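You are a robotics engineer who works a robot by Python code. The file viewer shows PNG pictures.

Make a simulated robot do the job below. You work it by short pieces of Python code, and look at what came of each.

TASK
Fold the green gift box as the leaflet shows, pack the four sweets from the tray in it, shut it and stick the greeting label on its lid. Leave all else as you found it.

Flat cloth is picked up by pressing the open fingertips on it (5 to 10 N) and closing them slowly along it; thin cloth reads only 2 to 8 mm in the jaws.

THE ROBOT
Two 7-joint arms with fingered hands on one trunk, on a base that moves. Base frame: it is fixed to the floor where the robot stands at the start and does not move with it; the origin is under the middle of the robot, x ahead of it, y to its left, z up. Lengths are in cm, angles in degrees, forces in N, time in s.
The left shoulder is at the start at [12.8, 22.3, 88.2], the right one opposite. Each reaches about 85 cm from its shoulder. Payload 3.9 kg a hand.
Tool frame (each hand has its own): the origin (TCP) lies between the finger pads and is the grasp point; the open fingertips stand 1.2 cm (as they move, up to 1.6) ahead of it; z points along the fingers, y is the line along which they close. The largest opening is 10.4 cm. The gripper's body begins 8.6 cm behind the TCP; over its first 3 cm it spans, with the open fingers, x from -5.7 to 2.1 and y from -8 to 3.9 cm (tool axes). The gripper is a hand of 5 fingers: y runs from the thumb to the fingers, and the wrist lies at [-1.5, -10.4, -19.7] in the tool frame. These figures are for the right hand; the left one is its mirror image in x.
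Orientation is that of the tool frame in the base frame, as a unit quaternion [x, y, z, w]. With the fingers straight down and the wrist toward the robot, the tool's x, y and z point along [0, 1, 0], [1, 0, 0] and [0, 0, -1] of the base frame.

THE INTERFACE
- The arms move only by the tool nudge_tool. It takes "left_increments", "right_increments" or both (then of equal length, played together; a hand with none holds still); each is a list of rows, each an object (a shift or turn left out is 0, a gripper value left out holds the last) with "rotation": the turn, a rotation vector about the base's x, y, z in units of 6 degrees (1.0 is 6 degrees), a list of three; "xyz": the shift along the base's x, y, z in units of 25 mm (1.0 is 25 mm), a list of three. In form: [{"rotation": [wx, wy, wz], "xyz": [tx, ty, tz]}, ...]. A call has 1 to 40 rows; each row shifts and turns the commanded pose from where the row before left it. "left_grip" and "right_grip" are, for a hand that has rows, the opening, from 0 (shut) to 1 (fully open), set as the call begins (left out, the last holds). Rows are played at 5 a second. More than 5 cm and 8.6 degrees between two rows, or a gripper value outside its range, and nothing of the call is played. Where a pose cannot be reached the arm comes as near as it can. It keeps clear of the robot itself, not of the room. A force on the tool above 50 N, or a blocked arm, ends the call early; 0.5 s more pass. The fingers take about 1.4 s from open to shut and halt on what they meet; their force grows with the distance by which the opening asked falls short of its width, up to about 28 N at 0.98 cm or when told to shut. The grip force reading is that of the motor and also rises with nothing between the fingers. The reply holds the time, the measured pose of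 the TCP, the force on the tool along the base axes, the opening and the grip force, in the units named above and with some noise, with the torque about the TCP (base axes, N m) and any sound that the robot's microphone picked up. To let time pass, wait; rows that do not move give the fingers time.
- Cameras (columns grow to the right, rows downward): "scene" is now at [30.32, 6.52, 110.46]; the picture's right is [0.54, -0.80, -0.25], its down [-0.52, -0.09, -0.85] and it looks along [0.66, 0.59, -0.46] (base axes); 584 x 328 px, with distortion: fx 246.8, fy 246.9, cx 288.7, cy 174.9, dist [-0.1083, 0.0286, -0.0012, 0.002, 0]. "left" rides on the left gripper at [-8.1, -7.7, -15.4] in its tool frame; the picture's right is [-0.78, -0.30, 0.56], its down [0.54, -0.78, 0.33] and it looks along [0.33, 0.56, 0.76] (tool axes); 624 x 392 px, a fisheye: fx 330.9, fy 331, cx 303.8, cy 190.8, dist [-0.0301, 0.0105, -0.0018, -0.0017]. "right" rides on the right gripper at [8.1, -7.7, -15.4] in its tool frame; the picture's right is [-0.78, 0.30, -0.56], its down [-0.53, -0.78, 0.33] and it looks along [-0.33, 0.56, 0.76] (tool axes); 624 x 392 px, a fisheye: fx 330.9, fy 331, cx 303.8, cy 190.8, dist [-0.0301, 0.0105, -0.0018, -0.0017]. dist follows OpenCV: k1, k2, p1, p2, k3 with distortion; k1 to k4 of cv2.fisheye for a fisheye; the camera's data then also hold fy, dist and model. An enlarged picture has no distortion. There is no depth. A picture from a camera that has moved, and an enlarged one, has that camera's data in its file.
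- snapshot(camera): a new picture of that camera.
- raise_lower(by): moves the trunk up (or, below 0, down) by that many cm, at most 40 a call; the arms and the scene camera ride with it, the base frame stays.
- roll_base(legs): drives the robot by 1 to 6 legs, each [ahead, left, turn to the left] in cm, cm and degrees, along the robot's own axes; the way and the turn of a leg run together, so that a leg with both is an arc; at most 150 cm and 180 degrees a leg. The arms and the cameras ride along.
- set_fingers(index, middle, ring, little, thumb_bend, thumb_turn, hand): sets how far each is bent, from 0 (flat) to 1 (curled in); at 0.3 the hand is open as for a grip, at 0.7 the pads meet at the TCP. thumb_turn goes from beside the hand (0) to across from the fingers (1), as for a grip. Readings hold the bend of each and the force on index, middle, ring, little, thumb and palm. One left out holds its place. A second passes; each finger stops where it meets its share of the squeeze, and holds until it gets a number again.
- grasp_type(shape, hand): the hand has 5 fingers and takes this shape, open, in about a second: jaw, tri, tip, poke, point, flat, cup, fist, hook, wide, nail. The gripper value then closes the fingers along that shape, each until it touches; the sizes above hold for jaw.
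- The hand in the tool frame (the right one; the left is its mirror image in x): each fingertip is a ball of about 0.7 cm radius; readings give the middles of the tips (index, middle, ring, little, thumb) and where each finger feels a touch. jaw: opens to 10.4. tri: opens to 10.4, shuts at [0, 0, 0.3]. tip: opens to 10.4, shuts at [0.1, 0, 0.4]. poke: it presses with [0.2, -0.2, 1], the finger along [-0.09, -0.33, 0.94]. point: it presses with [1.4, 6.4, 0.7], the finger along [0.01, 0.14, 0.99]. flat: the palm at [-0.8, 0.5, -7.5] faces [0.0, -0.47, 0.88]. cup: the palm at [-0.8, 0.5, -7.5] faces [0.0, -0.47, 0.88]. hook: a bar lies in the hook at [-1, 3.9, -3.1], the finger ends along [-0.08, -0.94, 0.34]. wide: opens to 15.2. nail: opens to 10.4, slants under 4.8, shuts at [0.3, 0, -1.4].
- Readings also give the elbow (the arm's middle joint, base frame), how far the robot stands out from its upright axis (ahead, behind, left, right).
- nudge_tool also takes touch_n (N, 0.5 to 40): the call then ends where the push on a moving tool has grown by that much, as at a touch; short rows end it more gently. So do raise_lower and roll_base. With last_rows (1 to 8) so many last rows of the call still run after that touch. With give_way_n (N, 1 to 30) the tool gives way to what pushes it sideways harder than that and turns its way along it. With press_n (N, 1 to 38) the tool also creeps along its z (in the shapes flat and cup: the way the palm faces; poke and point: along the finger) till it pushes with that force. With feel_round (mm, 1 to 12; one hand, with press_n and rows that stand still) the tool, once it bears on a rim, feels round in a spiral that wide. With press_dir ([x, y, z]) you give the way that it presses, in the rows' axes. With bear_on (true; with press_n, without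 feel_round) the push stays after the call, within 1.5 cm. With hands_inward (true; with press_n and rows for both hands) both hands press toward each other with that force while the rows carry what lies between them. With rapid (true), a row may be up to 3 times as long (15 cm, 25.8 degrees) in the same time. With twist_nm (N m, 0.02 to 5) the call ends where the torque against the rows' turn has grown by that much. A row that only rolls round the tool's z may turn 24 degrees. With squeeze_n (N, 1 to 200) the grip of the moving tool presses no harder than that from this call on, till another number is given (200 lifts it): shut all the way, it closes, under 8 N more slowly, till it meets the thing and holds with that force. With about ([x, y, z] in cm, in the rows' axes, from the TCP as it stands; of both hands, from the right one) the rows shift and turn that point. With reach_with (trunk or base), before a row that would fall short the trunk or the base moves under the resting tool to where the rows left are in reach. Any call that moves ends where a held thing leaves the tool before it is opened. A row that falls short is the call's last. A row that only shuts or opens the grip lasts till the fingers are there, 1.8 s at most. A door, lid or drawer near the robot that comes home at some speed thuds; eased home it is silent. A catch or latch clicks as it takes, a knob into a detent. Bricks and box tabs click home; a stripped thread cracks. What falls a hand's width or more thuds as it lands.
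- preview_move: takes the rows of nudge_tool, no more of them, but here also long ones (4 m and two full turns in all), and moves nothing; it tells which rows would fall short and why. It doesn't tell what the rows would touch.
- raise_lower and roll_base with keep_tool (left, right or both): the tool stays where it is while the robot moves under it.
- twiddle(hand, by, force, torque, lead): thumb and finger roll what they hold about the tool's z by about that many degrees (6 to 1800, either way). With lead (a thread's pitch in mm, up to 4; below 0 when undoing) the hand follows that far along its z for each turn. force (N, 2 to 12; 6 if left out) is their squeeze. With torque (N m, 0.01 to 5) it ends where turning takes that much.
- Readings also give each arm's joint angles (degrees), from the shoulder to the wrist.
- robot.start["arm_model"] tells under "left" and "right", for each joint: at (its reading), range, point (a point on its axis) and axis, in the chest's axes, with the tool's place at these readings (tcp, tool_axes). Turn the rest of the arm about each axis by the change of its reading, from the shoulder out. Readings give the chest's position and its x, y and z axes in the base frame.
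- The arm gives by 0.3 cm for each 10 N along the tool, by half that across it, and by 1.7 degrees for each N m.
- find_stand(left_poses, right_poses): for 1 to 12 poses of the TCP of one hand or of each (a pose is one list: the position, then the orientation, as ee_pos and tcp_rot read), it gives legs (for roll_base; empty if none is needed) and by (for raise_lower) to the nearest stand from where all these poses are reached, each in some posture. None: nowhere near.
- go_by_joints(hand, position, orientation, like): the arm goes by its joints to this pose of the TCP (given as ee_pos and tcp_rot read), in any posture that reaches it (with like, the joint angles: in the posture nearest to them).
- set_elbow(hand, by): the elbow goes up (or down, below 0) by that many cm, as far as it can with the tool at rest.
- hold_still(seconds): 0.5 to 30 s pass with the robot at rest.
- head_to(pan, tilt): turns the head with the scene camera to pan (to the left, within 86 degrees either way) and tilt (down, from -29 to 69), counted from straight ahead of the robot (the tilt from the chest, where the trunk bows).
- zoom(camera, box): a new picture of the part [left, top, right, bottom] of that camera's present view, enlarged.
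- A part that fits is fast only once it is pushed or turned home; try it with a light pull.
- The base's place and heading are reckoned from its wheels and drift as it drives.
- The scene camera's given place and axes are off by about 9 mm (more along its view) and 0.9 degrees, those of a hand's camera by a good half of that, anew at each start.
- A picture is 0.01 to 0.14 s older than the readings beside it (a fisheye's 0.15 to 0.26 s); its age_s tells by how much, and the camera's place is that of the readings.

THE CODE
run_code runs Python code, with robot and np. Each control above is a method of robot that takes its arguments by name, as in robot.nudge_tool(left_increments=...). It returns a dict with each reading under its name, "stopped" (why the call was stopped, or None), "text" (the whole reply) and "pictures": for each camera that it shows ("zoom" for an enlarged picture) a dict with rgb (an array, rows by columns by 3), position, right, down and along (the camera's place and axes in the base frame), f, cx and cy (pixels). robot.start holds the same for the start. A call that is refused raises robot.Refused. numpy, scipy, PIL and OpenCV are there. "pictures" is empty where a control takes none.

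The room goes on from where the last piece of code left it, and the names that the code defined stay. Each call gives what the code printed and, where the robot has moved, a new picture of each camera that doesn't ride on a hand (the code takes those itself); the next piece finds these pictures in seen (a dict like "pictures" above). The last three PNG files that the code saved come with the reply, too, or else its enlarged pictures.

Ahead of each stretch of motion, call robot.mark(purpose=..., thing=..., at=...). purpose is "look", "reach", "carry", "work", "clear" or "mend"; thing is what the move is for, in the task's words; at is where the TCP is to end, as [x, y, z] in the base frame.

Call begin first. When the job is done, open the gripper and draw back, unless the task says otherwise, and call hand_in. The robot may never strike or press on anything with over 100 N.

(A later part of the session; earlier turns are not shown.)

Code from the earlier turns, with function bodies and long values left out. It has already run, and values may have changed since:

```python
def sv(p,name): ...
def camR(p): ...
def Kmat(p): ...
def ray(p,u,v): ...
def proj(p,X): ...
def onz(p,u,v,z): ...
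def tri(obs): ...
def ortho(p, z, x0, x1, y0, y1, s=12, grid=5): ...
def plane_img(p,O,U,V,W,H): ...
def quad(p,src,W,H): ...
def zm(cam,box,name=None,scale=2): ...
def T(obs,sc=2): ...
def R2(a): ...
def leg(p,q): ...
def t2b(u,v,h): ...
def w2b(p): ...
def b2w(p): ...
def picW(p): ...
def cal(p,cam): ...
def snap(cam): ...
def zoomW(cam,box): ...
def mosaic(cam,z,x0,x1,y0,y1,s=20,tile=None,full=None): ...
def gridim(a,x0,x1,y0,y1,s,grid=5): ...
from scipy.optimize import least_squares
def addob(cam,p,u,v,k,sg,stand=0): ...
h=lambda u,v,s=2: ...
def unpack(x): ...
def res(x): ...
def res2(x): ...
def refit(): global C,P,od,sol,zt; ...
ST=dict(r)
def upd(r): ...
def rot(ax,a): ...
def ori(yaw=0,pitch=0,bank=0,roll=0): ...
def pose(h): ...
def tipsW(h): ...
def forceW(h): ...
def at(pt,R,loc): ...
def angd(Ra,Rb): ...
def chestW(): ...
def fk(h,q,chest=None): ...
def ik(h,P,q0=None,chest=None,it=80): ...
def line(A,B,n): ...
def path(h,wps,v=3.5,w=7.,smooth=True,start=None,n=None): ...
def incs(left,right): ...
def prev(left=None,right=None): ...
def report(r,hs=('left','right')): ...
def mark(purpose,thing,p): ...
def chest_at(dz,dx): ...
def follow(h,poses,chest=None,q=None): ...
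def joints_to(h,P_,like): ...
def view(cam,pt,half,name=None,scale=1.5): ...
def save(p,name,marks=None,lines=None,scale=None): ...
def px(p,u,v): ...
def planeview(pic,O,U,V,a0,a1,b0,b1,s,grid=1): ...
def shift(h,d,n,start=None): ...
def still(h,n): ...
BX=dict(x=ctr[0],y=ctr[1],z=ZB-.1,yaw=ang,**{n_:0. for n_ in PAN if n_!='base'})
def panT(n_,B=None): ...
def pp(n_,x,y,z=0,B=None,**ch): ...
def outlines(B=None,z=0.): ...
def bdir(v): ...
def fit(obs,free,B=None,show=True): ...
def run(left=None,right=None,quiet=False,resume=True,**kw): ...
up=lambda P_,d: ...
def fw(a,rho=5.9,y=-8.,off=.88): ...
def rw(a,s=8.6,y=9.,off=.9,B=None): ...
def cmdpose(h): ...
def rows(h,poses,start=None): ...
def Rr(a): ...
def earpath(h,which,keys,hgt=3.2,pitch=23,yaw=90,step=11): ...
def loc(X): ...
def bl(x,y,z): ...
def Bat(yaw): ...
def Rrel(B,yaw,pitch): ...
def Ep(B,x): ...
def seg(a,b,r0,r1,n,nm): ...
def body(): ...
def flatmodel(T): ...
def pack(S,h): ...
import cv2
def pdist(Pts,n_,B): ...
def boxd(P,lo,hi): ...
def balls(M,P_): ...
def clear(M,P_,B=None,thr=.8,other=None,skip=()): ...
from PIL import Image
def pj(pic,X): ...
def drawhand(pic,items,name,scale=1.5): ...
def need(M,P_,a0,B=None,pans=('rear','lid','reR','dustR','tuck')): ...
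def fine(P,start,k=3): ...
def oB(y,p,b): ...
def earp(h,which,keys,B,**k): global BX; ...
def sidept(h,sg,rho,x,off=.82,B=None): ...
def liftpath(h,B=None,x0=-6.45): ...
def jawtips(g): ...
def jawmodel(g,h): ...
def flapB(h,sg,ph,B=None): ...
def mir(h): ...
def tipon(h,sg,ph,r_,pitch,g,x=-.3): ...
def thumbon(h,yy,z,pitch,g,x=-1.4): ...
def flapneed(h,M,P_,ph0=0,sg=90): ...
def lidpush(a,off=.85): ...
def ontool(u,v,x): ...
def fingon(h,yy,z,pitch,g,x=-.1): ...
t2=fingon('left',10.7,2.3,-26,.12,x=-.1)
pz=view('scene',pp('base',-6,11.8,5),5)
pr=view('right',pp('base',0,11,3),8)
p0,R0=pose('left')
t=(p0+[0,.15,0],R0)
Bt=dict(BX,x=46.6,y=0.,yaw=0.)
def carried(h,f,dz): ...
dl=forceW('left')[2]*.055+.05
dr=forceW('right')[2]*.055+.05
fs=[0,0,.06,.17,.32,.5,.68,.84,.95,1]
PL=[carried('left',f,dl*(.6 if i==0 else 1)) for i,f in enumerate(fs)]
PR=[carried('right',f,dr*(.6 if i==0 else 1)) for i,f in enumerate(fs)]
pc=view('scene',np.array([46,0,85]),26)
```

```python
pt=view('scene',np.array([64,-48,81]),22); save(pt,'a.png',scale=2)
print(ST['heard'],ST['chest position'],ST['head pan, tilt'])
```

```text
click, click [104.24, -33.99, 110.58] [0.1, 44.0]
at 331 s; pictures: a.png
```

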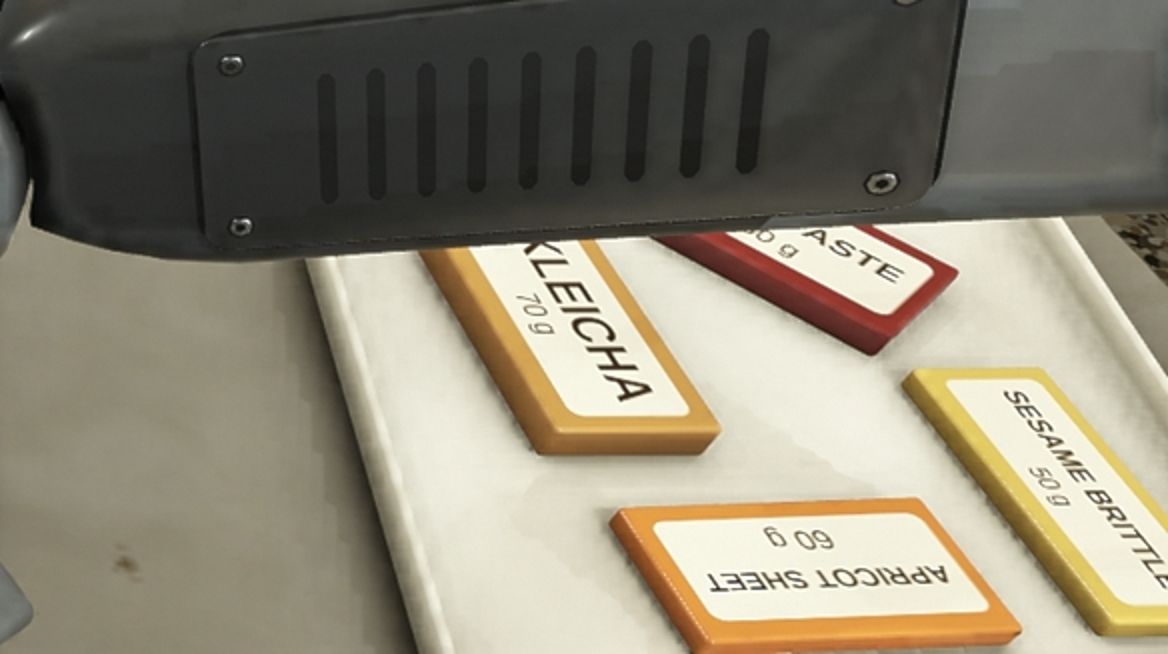

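```python
for nm,pts in(('kle',[(550,428),(719,428),(538,455),(703,455)]),('apr',[(622,508),(918,497),(1021,630),(708,645)]),('ses',[(915,370),(1043,368),(1115,620)]),('date',[(958,268),(886,338)])):
    print(nm,[np.round(onz(*px(pt,u,v),81.6),1) for u,v in pts])
pl_,Rl=pose('left'); pr_,Rr_=pose('right')
WL=[(pl_+[0,-.1,.6],Rl),(pl_+[0,-.2,3],Rl),(pl_+[-.5,-.2,8.5],ori(-90,-16)),(np.array([41,17,97.]),ori(-75,0)),(np.array([35,32,96.]),ori(-55,10))]
WR=[(pr_+[0,.1,1.0],Rr_),(pr_+[0,.2,3.6],Rr_),(pr_+[-.5,.2,9.2],ori(90,-16)),(np.array([42,-17,97.]),ori(70,0)),(np.array([38,-29,96.]),ori(30,10))]
PL=[WL[0]]*2+path('left',WL[1:],v=3,w=7,start=WL[0]); PR=[WR[0]]*2+path('right',WR[1:],v=3,w=7,start=WR[0])
for h,P in(('left',PL),('right',PR)):
    for x in P:
        c_=clear(jawmodel(.45,h),x,thr=.7)
        if c_: print(h,np.round(x[0],1),c_)
pv=prev(PL,PR)
```

```text
kle [array([ 59.1, -45.2,  81.6]), array([ 59. , -50.7,  81.6]), array([ 57.9, -44.2,  81.6]), array([ 57.8, -49.6,  81.6])]
apr [array([ 55.6, -45.9,  81.6]), array([ 55.9, -55.5,  81.6]), array([ 50.6, -55.6,  81.6]), array([ 50.2, -45.9,  81.6])]
ses [array([ 61.5, -58.6,  81.6]), array([ 61.6, -63. ,  81.6]), array([ 50.9, -58.6,  81.6])]
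date [array([ 66.5, -63. ,  81.6]), array([ 63.1, -58.5,  81.6])]
PREVIEW every row is in reach
left fingertips at the last pose, as now bent (base frame): [[64.9, -12.2, 95.9], [63.6, -11.1, 95.9], [62.2, -10.2, 96.2], [61.1, -9.4, 97.3], [63.0, -13.7, 95.6]]
right fingertips at the last pose, as now bent (base frame): [[119.7, 9.2, 96.1], [120.8, 10.6, 96.1], [122.2, 11.6, 96.3], [123.2, 12.7, 97.6], [121.6, 8.1, 96.0]]
at 331 s; pictures: scene
```

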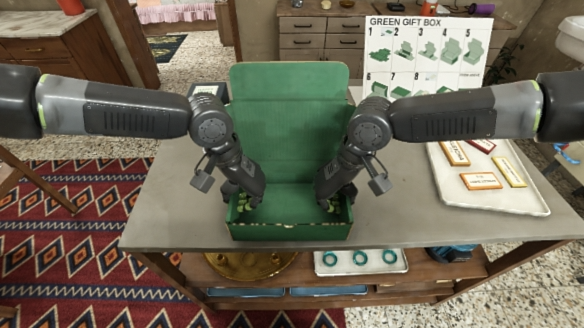

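```python
mark('clear','gift box',PR[-1][0])
r=run([pose('left')]+PL,[pose('right')]+PR,left_grip=.45,right_grip=.45,squeeze_n=200)
pc=view('scene',np.array([46,0,85]),20); save(pc,'a.png',scale=2)
pt=view('scene',np.array([62,-52,81]),24); save(pt,'b.png',scale=2)
pr=snap('right'); save(pr,'c.png',scale=2)
print(ST['right_joint angles'],ST['left_joint angles'])
```

```text
t 334.6 stopped: None
  >> right hand out of reach, approached as far as the arm can: row 1 (row 1: the arm can't take that pose from this posture; short by 0.0 cm and 3.0 degrees)
  >> left joints allow a turn about the tool's z of: [140.0, -170.0]
  >> right joints allow a turn about the tool's z of: [170.0, -140.0]
  >> stops so far: 1, the hardest at 54 N
  left p [45.11 12.   83.75] z [-0.    0.44 -0.9 ] y [-0.01 -0.9  -0.44] F [ 0.12  0.7  -0.5 ] w 4.71 ff [0.0, 0.0, 0.1, 0.0, 0.1, 0.0]
  right p [ 45.29 -12.04  83.27] z [ 0.02 -0.38 -0.92] y [-0.03  0.92 -0.38] F [0.09 0.29 0.1 ] w 4.7 ff [0.1, 0.0, 0.0, 0.0, 0.1, 0.0]
[112.5, 33.4, -119.3, 105.3, 105.8, -54.3, -29.1] [115.7, 30.4, -122.5, 104.9, 107.3, -54.8, -26.1]
at 335 s; pictures: scene, a.png, b.png, c.png
```

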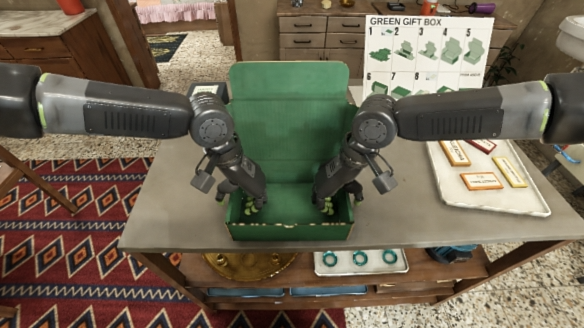

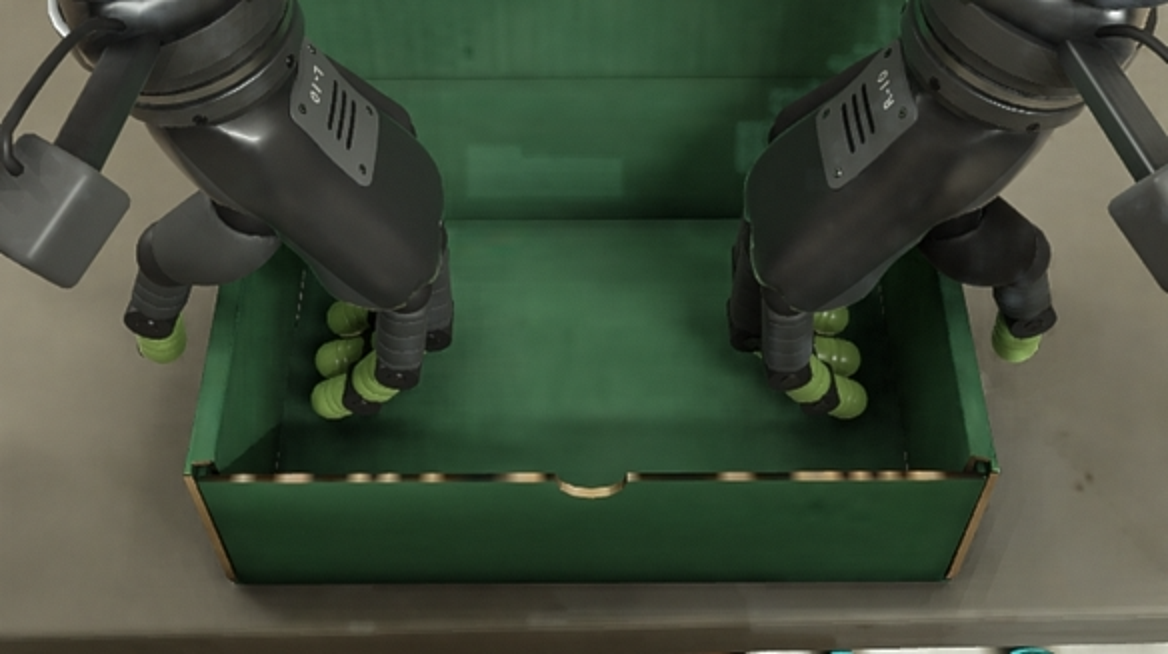

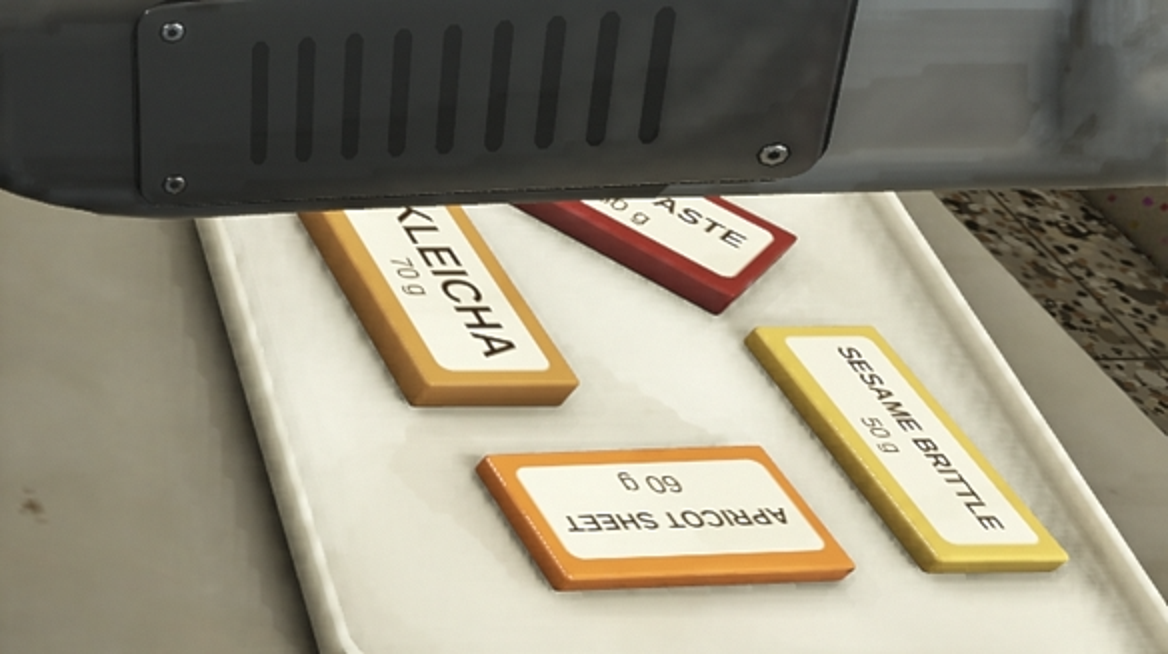

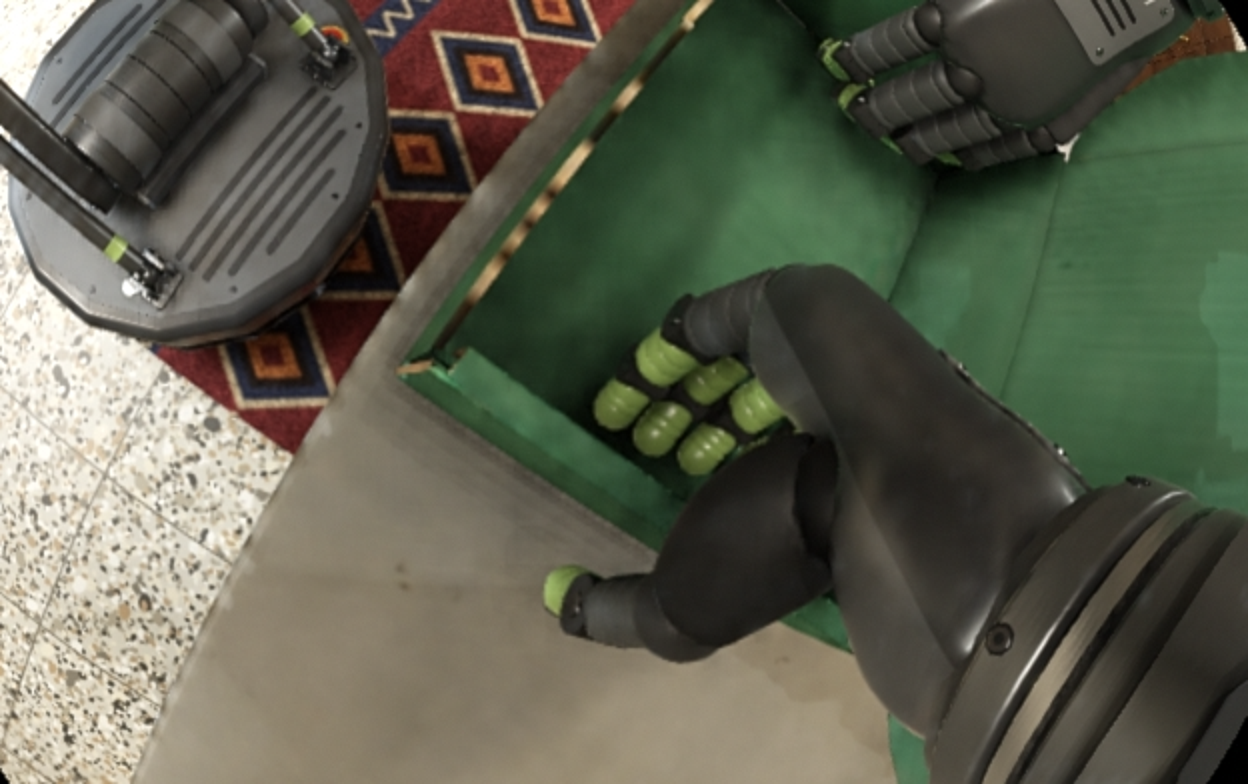

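```python
pl_,Rl=pose('left'); pr_,Rr_=pose('right')
WL=[(pl_+[0,-.2,3],ori(-90,-18)),(pl_+[-.5,-.2,8.5],ori(-88,-6)),(np.array([41,18,97.]),ori(-72,5)),(np.array([35,32,96.]),ori(-55,10))]
WR=[(pr_+[0,.2,3.4],ori(90,-16)),(pr_+[-.5,.2,9.0],ori(88,-5)),(np.array([42,-18,97.]),ori(66,5)),(np.array([38,-29,96.]),ori(30,10))]
PL=path('left',WL,v=3,w=7); PR=path('right',WR,v=3,w=7)
for h,P in(('left',PL),('right',PR)):
    for x in P:
        c_=clear(jawmodel(.45,h),x,thr=.5)
        if c_: print(h,np.round(x[0],1),c_)
pv=prev(PL,PR)
if 'every row' in pv['text']:
    r=run(PL,PR)
    pc=view('scene',np.array([46,0,85]),20); save(pc,'a.png',scale=2)
    pt=view('scene',np.array([62,-52,81]),24); save(pt,'b.png',scale=2)
    pr=snap('right'); save(pr,'c.png',scale=2)
    print(ST['right_joint angles'],ST['left_joint angles'])
```

```text
PREVIEW every row is in reach
left fingertips at the last pose, as now bent (base frame): [[66.1, -10.6, 96.0], [64.8, -9.6, 96.0], [63.5, -8.6, 96.4], [62.2, -7.6, 97.6], [62.0, -15.1, 95.0]]
right fingertips at the last pose, as now bent (base frame): [[118.5, 10.3, 95.9], [119.6, 11.6, 95.9], [120.8, 12.8, 96.4], [121.7, 13.9, 97.6], [123.4, 6.6, 95.0]]
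t 340.1 stopped: None
  >> left joints allow a turn about the tool's z of: [170.0, -40.0]
  >> right joints allow a turn about the tool's z of: [10.0, -210.0]
  >> stops so far: 1, the hardest at 54 N
  left p [34.7  31.87 96.04] z [ 0.09 -0.14 -0.99] y [ 0.57 -0.81  0.17] F [ 0.22 -0.28 -1.7 ] w 4.71 ff [0.0, 0.0, 0.1, 0.0, 0.0, 0.1]
  right p [ 37.66 -29.15  96.22] z [ 0.15  0.09 -0.98] y [0.85 0.49 0.17] F [ 0.69  0.2  -1.8 ] w 4.7 ff [0.1, 0.0, 0.0, 0.1, 0.0, 0.0]
[128.2, 100.8, -106.7, 139.6, 88.4, -57.2, 12.2] [136.4, 106.1, -112.5, 128.6, 115.1, -68.0, -30.7]
at 340 s; pictures: scene, a.png, b.png, c.png
```

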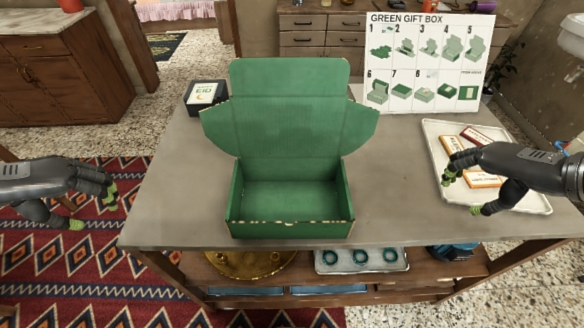

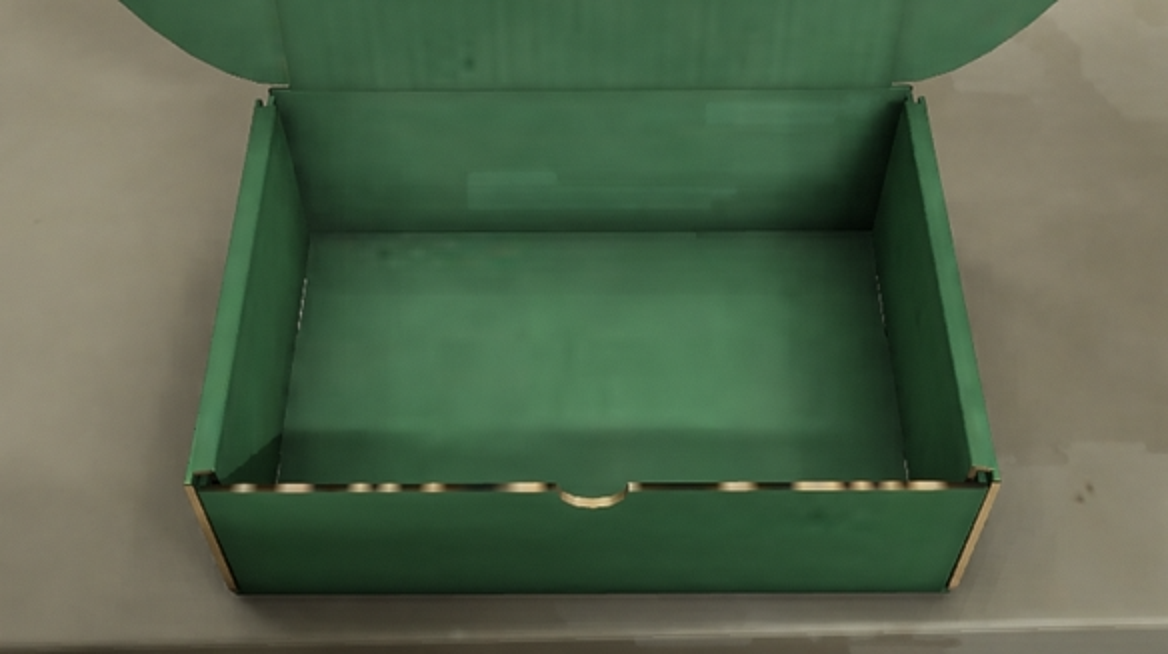

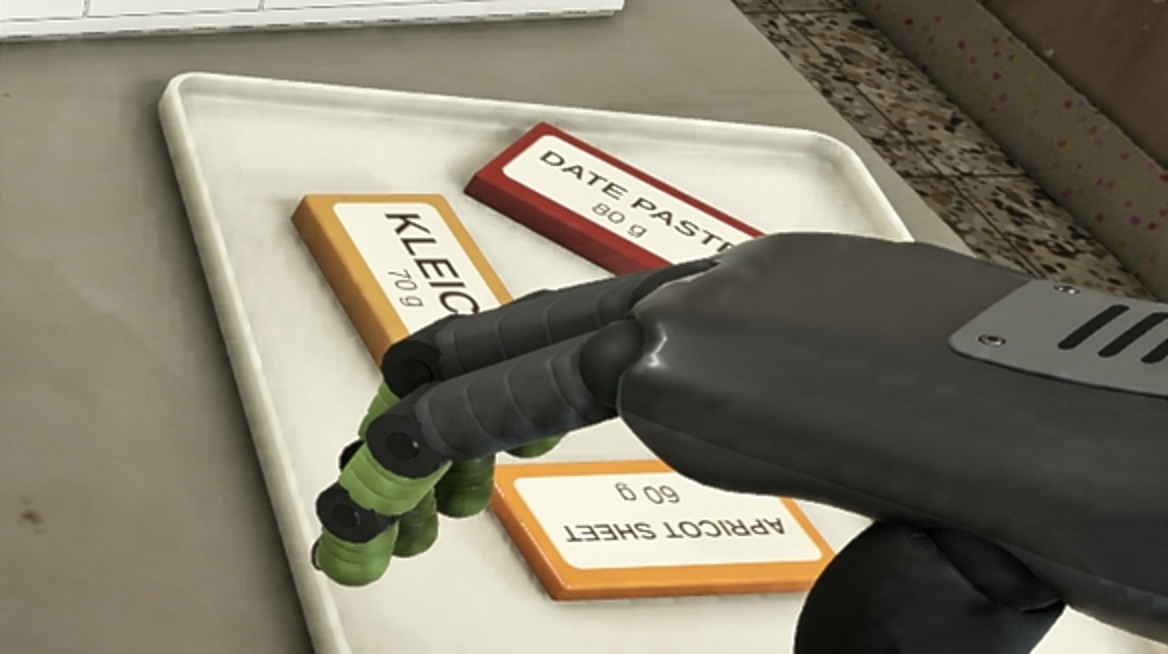

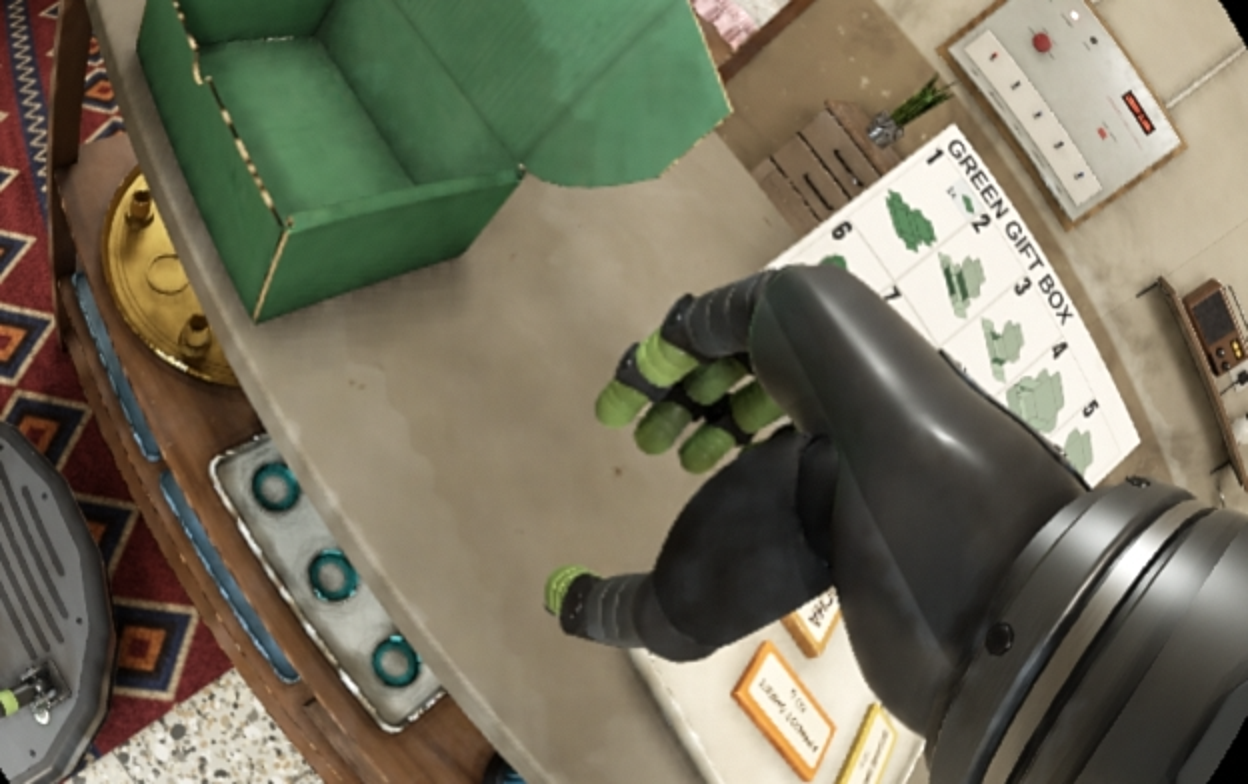

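```python
pr2=view('right',np.array([55,-54,81.5]),9); save(pr2,'a.png',scale=1.5)
a=view('scene',pp('base',0,11.5,.3),6); b=view('scene',pp('base',0,-11.5,.3),6)
im=np.hstack([a['rgb'],b['rgb']]); Image.fromarray(cv2.resize(np.clip(im.astype(float)*1.8,0,255).astype(np.uint8),None,fx=1.3,fy=1.3,interpolation=cv2.INTER_CUBIC)).save('b.png')
pr3=view('right',pp('base',0,11.5,.3),7); save(pr3,'c.png',scale=1.5)
```

```text
at 340 s; pictures: a.png, b.png, c.png
```

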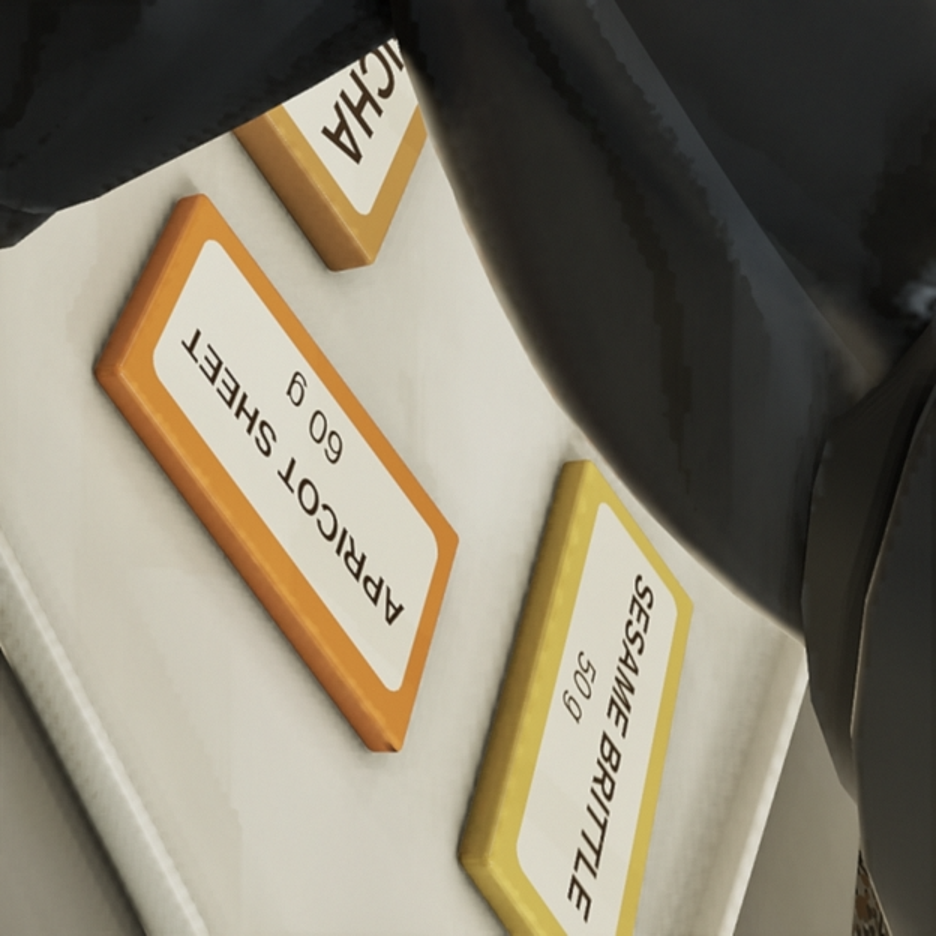

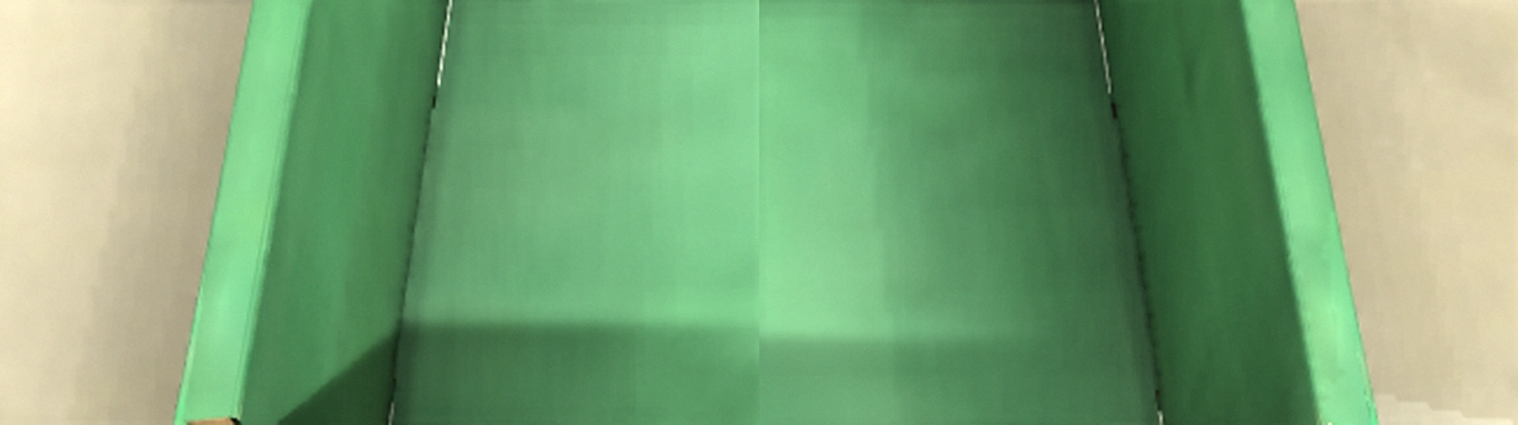

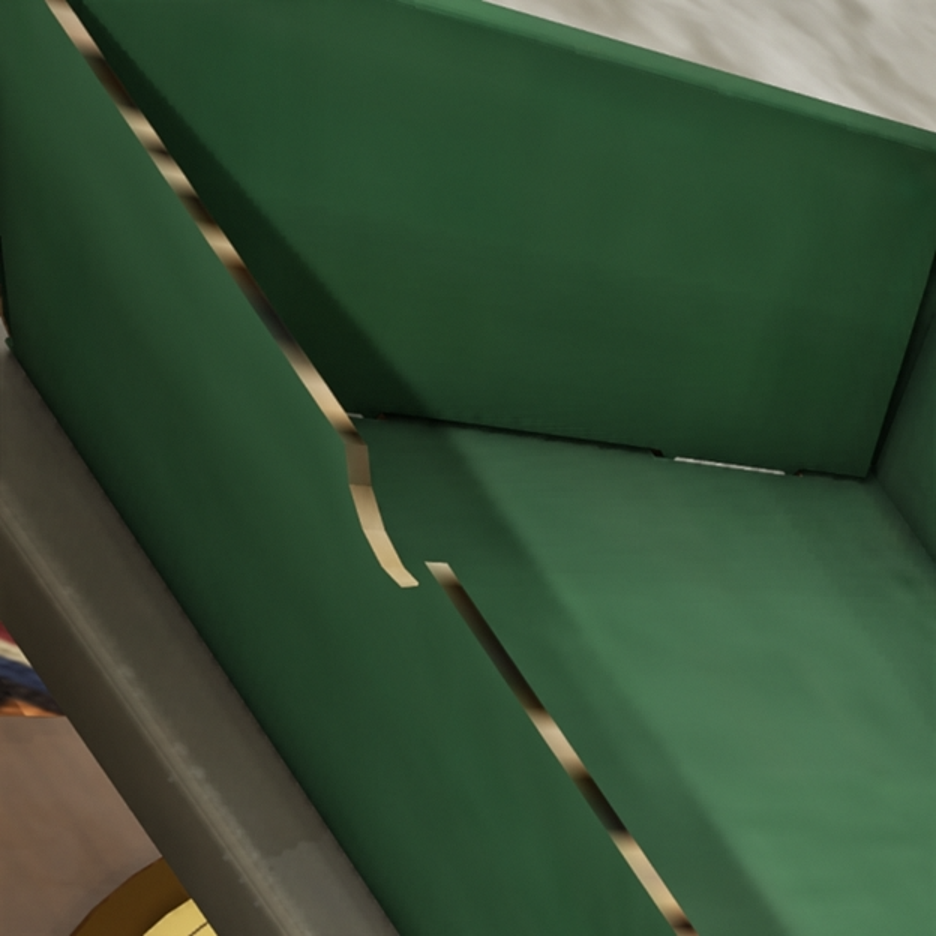

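```python
def swpt(S,a,b,t):  # a along length, b across (+ = left of axis), t 0 bottom / 1 top
    c,s=np.cos(np.radians(S['ang'])),np.sin(np.radians(S['ang'])); return np.array([S['x']+a*S['L']/2*c-b*S['W']/2*s,S['y']+a*S['L']/2*s+b*S['W']/2*c,S['z']+t*S['H']])
def swlines(S): return [[swpt(S,a,b,t) for a,b in((1,1),(1,-1),(-1,-1),(-1,1),(1,1))] for t in(0,1)]
def swfit(S,obs,free):
    def f(x):
        Sn=dict(S,**dict(zip(free,x))); out=[]
        for (pic,u,v),*k in obs:
            X=swpt(Sn,*k); o,d=ray(pic,u,v); out+=list((X-o)-d*((X-o)@d))
        return np.array(out)
    s=least_squares(f,[S[k] for k in free]); S.update(dict(zip(free,map(float,s.x)))); print({k:round(v,2) for k,v in S.items()},np.round(np.linalg.norm(s.fun.reshape(-1,3),axis=1),2))
SW={'apr':dict(x=53,y=-50.7,ang=90,L=9.8,W=5.4,H=1.,z=80.4),'kle':dict(x=65,y=-48,ang=0,L=12,W=5.5,H=1.4,z=80.4),'ses':dict(x=56,y=-60.8,ang=0,L=10.8,W=4.4,H=1.1,z=80.4),'date':dict(x=69,y=-57,ang=41,L=12,W=5.5,H=1.4,z=80.4)}
swfit(SW['apr'],[(px(pr2,204,195),1,-1,1),(px(pr2,114,374),1,1,1),(px(pr2,459,540),-1,-1,1),(px(pr2,400,750),-1,1,1),(px(pr2,95,372),1,1,0),(px(pr2,182,199),1,-1,0),(px(pr2,372,751),-1,1,0),(px(pt,563,584),1,1,1),(px(pt,553,599),1,1,0)],['x','y','ang','L','W','H','z'])
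z0=80.4
for k in SW: SW[k]['z']=z0
swfit(SW['apr'],[(px(pr2,204,195),1,-1,1),(px(pr2,114,374),1,1,1),(px(pr2,459,540),-1,-1,1),(px(pr2,400,750),-1,1,1),(px(pr2,95,372),1,1,0),(px(pr2,182,199),1,-1,0),(px(pr2,372,751),-1,1,0),(px(pt,563,584),1,1,1),(px(pt,553,599),1,1,0)],['x','y','ang','L','W','H'])
swfit(SW['kle'],[(px(pt,305,194),1,1,1),(px(pt,442,194),1,-1,1),(px(pt,291,217),1,1,0),(px(pr2,372,263),-1,-1,1),(px(pr2,332,270),-1,-1,0)],['x','y','ang','L','W','H'])
swfit(SW['ses'],[(px(pr2,590,461),1,1,1),(px(pr2,694,604),1,-1,1),(px(pr2,564,464),1,1,0),(px(pr2,484,864),-1,1,1),(px(pr2,458,859),-1,1,0)],['x','y','ang','L','W','H'])
for u,v,z in((543,122,81.8),(478,175,81.8),(464,192,80.4),(760,232,81.8),(615,275,80.4)): print(np.round(onz(*px(pt,u,v),z),1))
for u,v in((172,85),(200,73),(820,133),(900,232),(335,640)): print('rim',np.round(onz(*px(pt,u,v),82.3),1))
```

```text
{'x': 53.63, 'y': -51.27, 'ang': 92.01, 'L': 9.81, 'W': 5.42, 'H': 0.66, 'z': 80.16} [0.09 0.03 0.06 0.09 0.14 0.08 0.06 0.16 0.24]
{'x': 53.41, 'y': -51.08, 'ang': 91.88, 'L': 9.75, 'W': 5.36, 'H': 0.65, 'z': 80.4} [0.1  0.06 0.05 0.09 0.12 0.08 0.05 0.18 0.24]
{'x': 64.04, 'y': -47.83, 'ang': 0.46, 'L': 10.35, 'W': 5.47, 'H': 1.15, 'z': 80.4} [0.04 0.06 0.   0.03 0.01]
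{'x': 56.48, 'y': -61.06, 'ang': -0.2, 'L': 10.74, 'W': 4.26, 'H': 0.69, 'z': 80.4} [0.01 0.03 0.03 0.05 0.04]
[ 73.2 -56.3  81.8]
[ 70.  -52.1  81.8]
[ 70.6 -52.6  80.4]
[ 66.5 -61.3  81.8]
[ 65.6 -56.2  80.4]
rim [ 75.2 -41.7  82.3]
rim [ 76.  -43.1  82.3]
rim [ 71.7 -66.4  82.3]
rim [ 65.8 -65.9  82.3]
rim [ 47.5 -36.6  82.3]
at 340 s; pictures: none, as the robot has not moved
```

```python
SW['apr'].update(H=.9); SW['ses'].update(H=.85); SW['kle'].update(H=1.25); SW['date'].update(x=68.1,y=-57.6,ang=52,L=10.4,W=5.3,H=1.3)
save(pt,'a.png',lines=[l for S in SW.values() for l in swlines(S)],scale=2)
def gp(S,yaw,dz=0,pitch=0): return (np.array([S['x'],S['y'],81.9+dz]),ori(yaw,pitch))
seq={'kle':gp(SW['kle'],90),'kleUp':(np.array([52,-20,93.]),ori(90,0)),'kleBox':(np.array([46.8,3.6,82.]),ori(90,0)),'kleOut':(np.array([46.,3.6,92.]),ori(90,0)),'ses':gp(SW['ses'],90),'sesBox':(np.array([46.8,-4,82.]),ori(90,0)),
     'date':gp(SW['date'],-40),'dateUp':(np.array([50,-25,94.]),ori(-10,10)),'dateOver':(np.array([46,0,93.]),ori(0,8)),'dateBox':(np.array([46.8,0,83.]),ori(0,0)),'apr':gp(SW['apr'],2),'aprUp':(np.array([48,-30,94.]),ori(0,10))}
c,Rc=chestW(); print(c,np.degrees(np.arcsin(Rc[0,2])))
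for dx,dy in((0,-20),(0,-27),(3,-20),(3,-27)):
    print(dx,dy); q=np.array([64,47,-60,109,94,-72,-37.])
    for k,P_ in seq.items():
        q,e,ea,J=ik('right',P_,q,(c+[dx,dy,0],Rc),it=60); print('  %-8s'%k,np.round(q),round(e,1),round(ea,1))
```

```text
[  2.49  -0.05 109.76] 6.882084425107876
0 -20
  kle      [ 82.  28. -58.  32.  99. -91. -89.] 0.0 0.0
  kleUp    [ 86.  24. -67.  86.  97. -76. -31.] 0.0 0.0
  kleBox   [ 80. -10. -79.  64.  82. -60. -21.] 0.0 0.0
  kleOut   [ 92. -10. -77.  68.  90. -65. -15.] 0.0 0.0
  ses      [ 78.  49. -64.  46. 110. -94. -95.] 0.0 0.0
  sesBox   [ 78.   4. -78.  80.  81. -62. -19.] 0.0 0.0
  date     [ 78.  42. -70.  69.  41. -77.  68.] 0.0 0.0
  dateUp   [110.  24. -98. 120.  54. -94. 106.] 0.0 0.0
  dateOver [110. -17. -97.  86.  60. -90. 104.] 0.0 0.0
  dateBox  [ 92. -16. -97.  79.  50. -89.  98.] 0.0 0.0
  apr      [ 82.  68. -85. 112.  53. -58.  51.] 0.0 0.0
  aprUp    [104.  39. -92. 130.  49. -90.  92.] 0.0 0.0
0 -27
  kle      [ 80.  26. -59.  42.  99. -86. -79.] 0.0 0.0
  kleUp    [ 88.  13. -69.  80.  94. -74. -27.] 0.0 0.0
  kleBox   [ 83. -23. -81.  42.  88. -57. -28.] 2.6 2.1
  kleOut   [ 95. -23. -80.  47.  95. -62. -22.] 1.1 0.9
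  ses      [ 76.  50. -64.  60. 110. -87. -83.] 0.0 0.0
  sesBox   [ 80.  -9. -79.  66.  82. -60. -21.] 0.0 0.0
  date     [ 81.  36. -76.  72.  41. -81.  77.] 0.0 0.0
  dateUp   [ 113.   11. -101.  110.   58.  -94.  110.] 0.0 0.0
  dateOver [105. -23. -93.  68.  54. -92.  97.] 6.3 5.8
  dateBox  [ 86. -23. -91.  60.  43. -88.  90.] 6.8 5.9
  apr      [ 80.  59. -83. 114.  47. -66.  61.] 0.0 0.0
  aprUp    [109.  25. -96. 124.  52. -91. 100.] 0.0 0.0
3 -20
  kle      [ 77.  37. -60.  50. 103. -88. -81.] 0.0 0.0
  kleUp    [ 86.  27. -68.  94.  97. -74. -26.] 0.0 0.0
  kleBox   [ 80.  -8. -81.  72.  79. -59. -14.] 0.0 0.0
  kleOut   [ 92.  -8. -79.  75.  88. -64.  -9.] 0.0 0.0
  ses      [ 74.  56. -63.  58. 113. -91. -91.] 0.0 0.0
  sesBox   [ 77.   5. -79.  87.  78. -62. -13.] 0.0 0.0
  date     [ 77.  47. -71.  79.  41. -79.  72.] 0.0 0.0
  dateUp   [ 114.   23. -101.  125.   57.  -95.  112.] 0.0 0.0
  dateOver [113. -18. -98.  90.  63. -91. 110.] 0.0 0.0
  dateBox  [ 94. -17. -98.  84.  51. -91. 103.] 0.0 0.0
  apr      [ 82.  72. -87. 118.  51. -58.  55.] 0.0 0.0
  aprUp    [108.  39. -95. 136.  51. -92.  97.] 0.0 0.0
3 -27
  kle      [ 76.  33. -60.  57. 101. -83. -72.] 0.0 0.0
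  kleUp    [ 88.  16. -70.  88.  93. -72. -22.] 0.0 0.0
  kleBox   [ 81. -22. -82.  53.  82. -57. -20.] 0.0 0.0
  kleOut   [ 95. -22. -80.  57.  91. -62. -14.] 0.0 0.0
  ses      [ 73.  56. -64.  70. 112. -84. -80.] 0.0 0.0
  sesBox   [ 79.  -7. -81.  74.  78. -60. -14.] 0.0 0.0
  date     [ 80.  41. -77.  82.  41. -84.  81.] 0.0 0.0
  dateUp   [ 117.   10. -103.  115.   62.  -94.  116.] 0.0 0.0
  dateOver [107. -23. -93.  73.  57. -94. 102.] 6.6 6.3
  dateBox  [ 87. -23. -92.  66.  44. -92.  95.] 6.5 5.7
  apr      [ 80.  62. -84. 121.  46. -68.  64.] 0.0 0.0
  aprUp    [113.  24. -99. 129.  55. -92. 107.] 0.0 0.0
at 340 s; pictures: a.png
```

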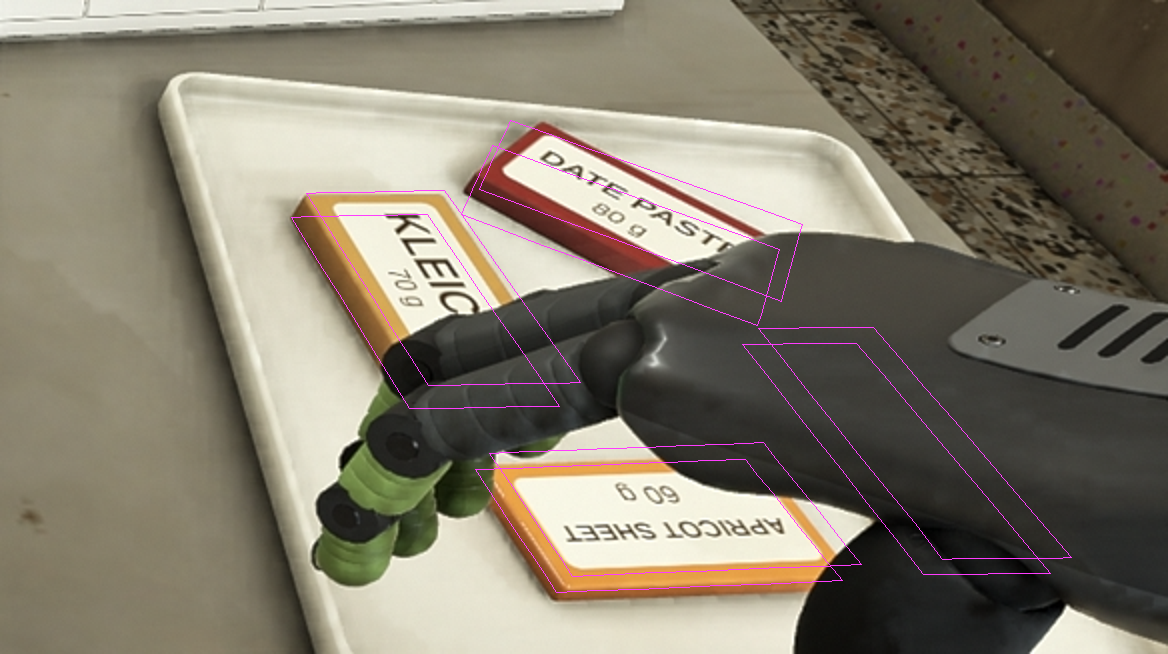

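```python
SW['date'].update(x=68.2,y=-57.5,ang=44,L=9.5,W=5.4)
mark('reach','sweets on the tray',pose('right')[0]+[2.5,-19,0])
r=upd(robot.roll_base(legs=[[2.5,-19,0]],keep_tool='left')); report(r); print(b2w([*r['robot x, y, heading'][:2],0]),r['robot x, y, heading'])
pc=snap('scene'); save(pc,'a.png',lines=outlines(BX)+[l for S in SW.values() for l in swlines(S)],scale=2)
pr=snap('right'); save(pr,'b.png',lines=[l for S in SW.values() for l in swlines(S)],scale=2)
```

```text
t 344.7 stopped: None
  >> stops so far: 1, the hardest at 54 N
  left p [34.69 31.2  95.84] z [ 0.1  -0.14 -0.99] y [ 0.56 -0.81  0.17] F [-0.26  0.5   0.7 ] w 4.71 ff [0.1, 0.0, 0.1, 0.1, 0.1, 0.1]
  right p [ 40.19 -48.92  95.92] z [ 0.15  0.09 -0.98] y [0.85 0.49 0.18] F [ 0.28  0.22 -1.  ] w 4.7 ff [0.0, 0.0, 0.1, 0.0, 0.0, 0.0]
[  4.53 -19.71   0.  ] [122.33, -25.97, 108.0]
at 345 s; pictures: scene, a.png, b.png
```

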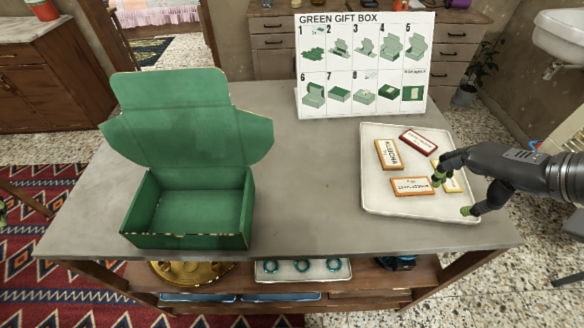

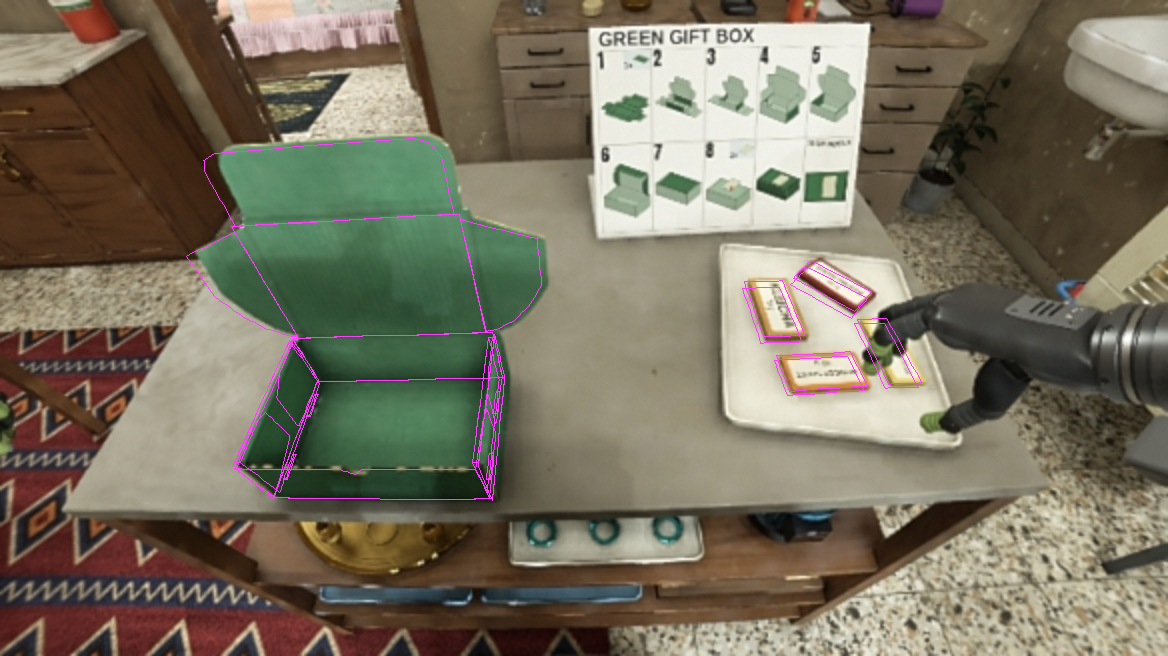

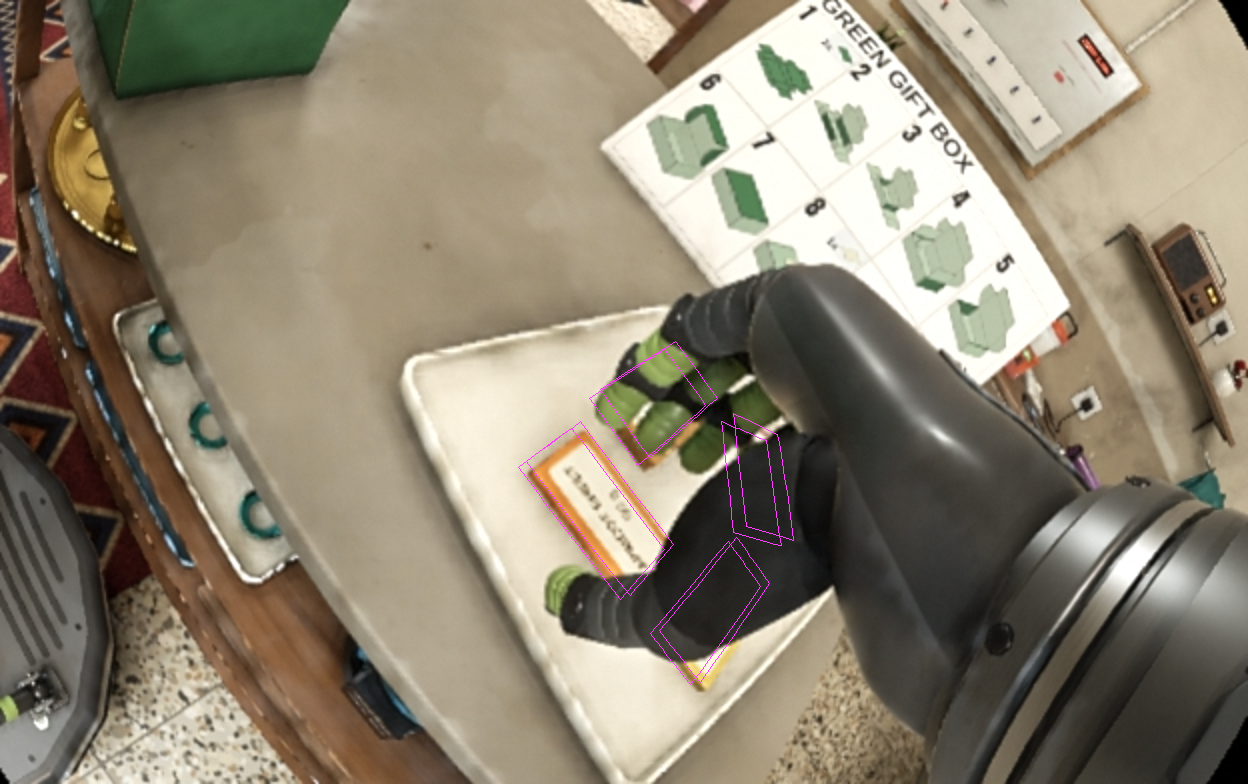

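```python
pt=view('scene',np.array([62,-54,81]),22); save(pt,'a.png',scale=2)
pb=view('scene',np.array([48,0,86]),24); save(pb,'b.png',lines=outlines(BX),scale=2)
pr=view('right',np.array([55,-54,81]),14); save(pr,'c.png',scale=1.5)
```

```text
at 345 s; pictures: a.png, b.png, c.png
```

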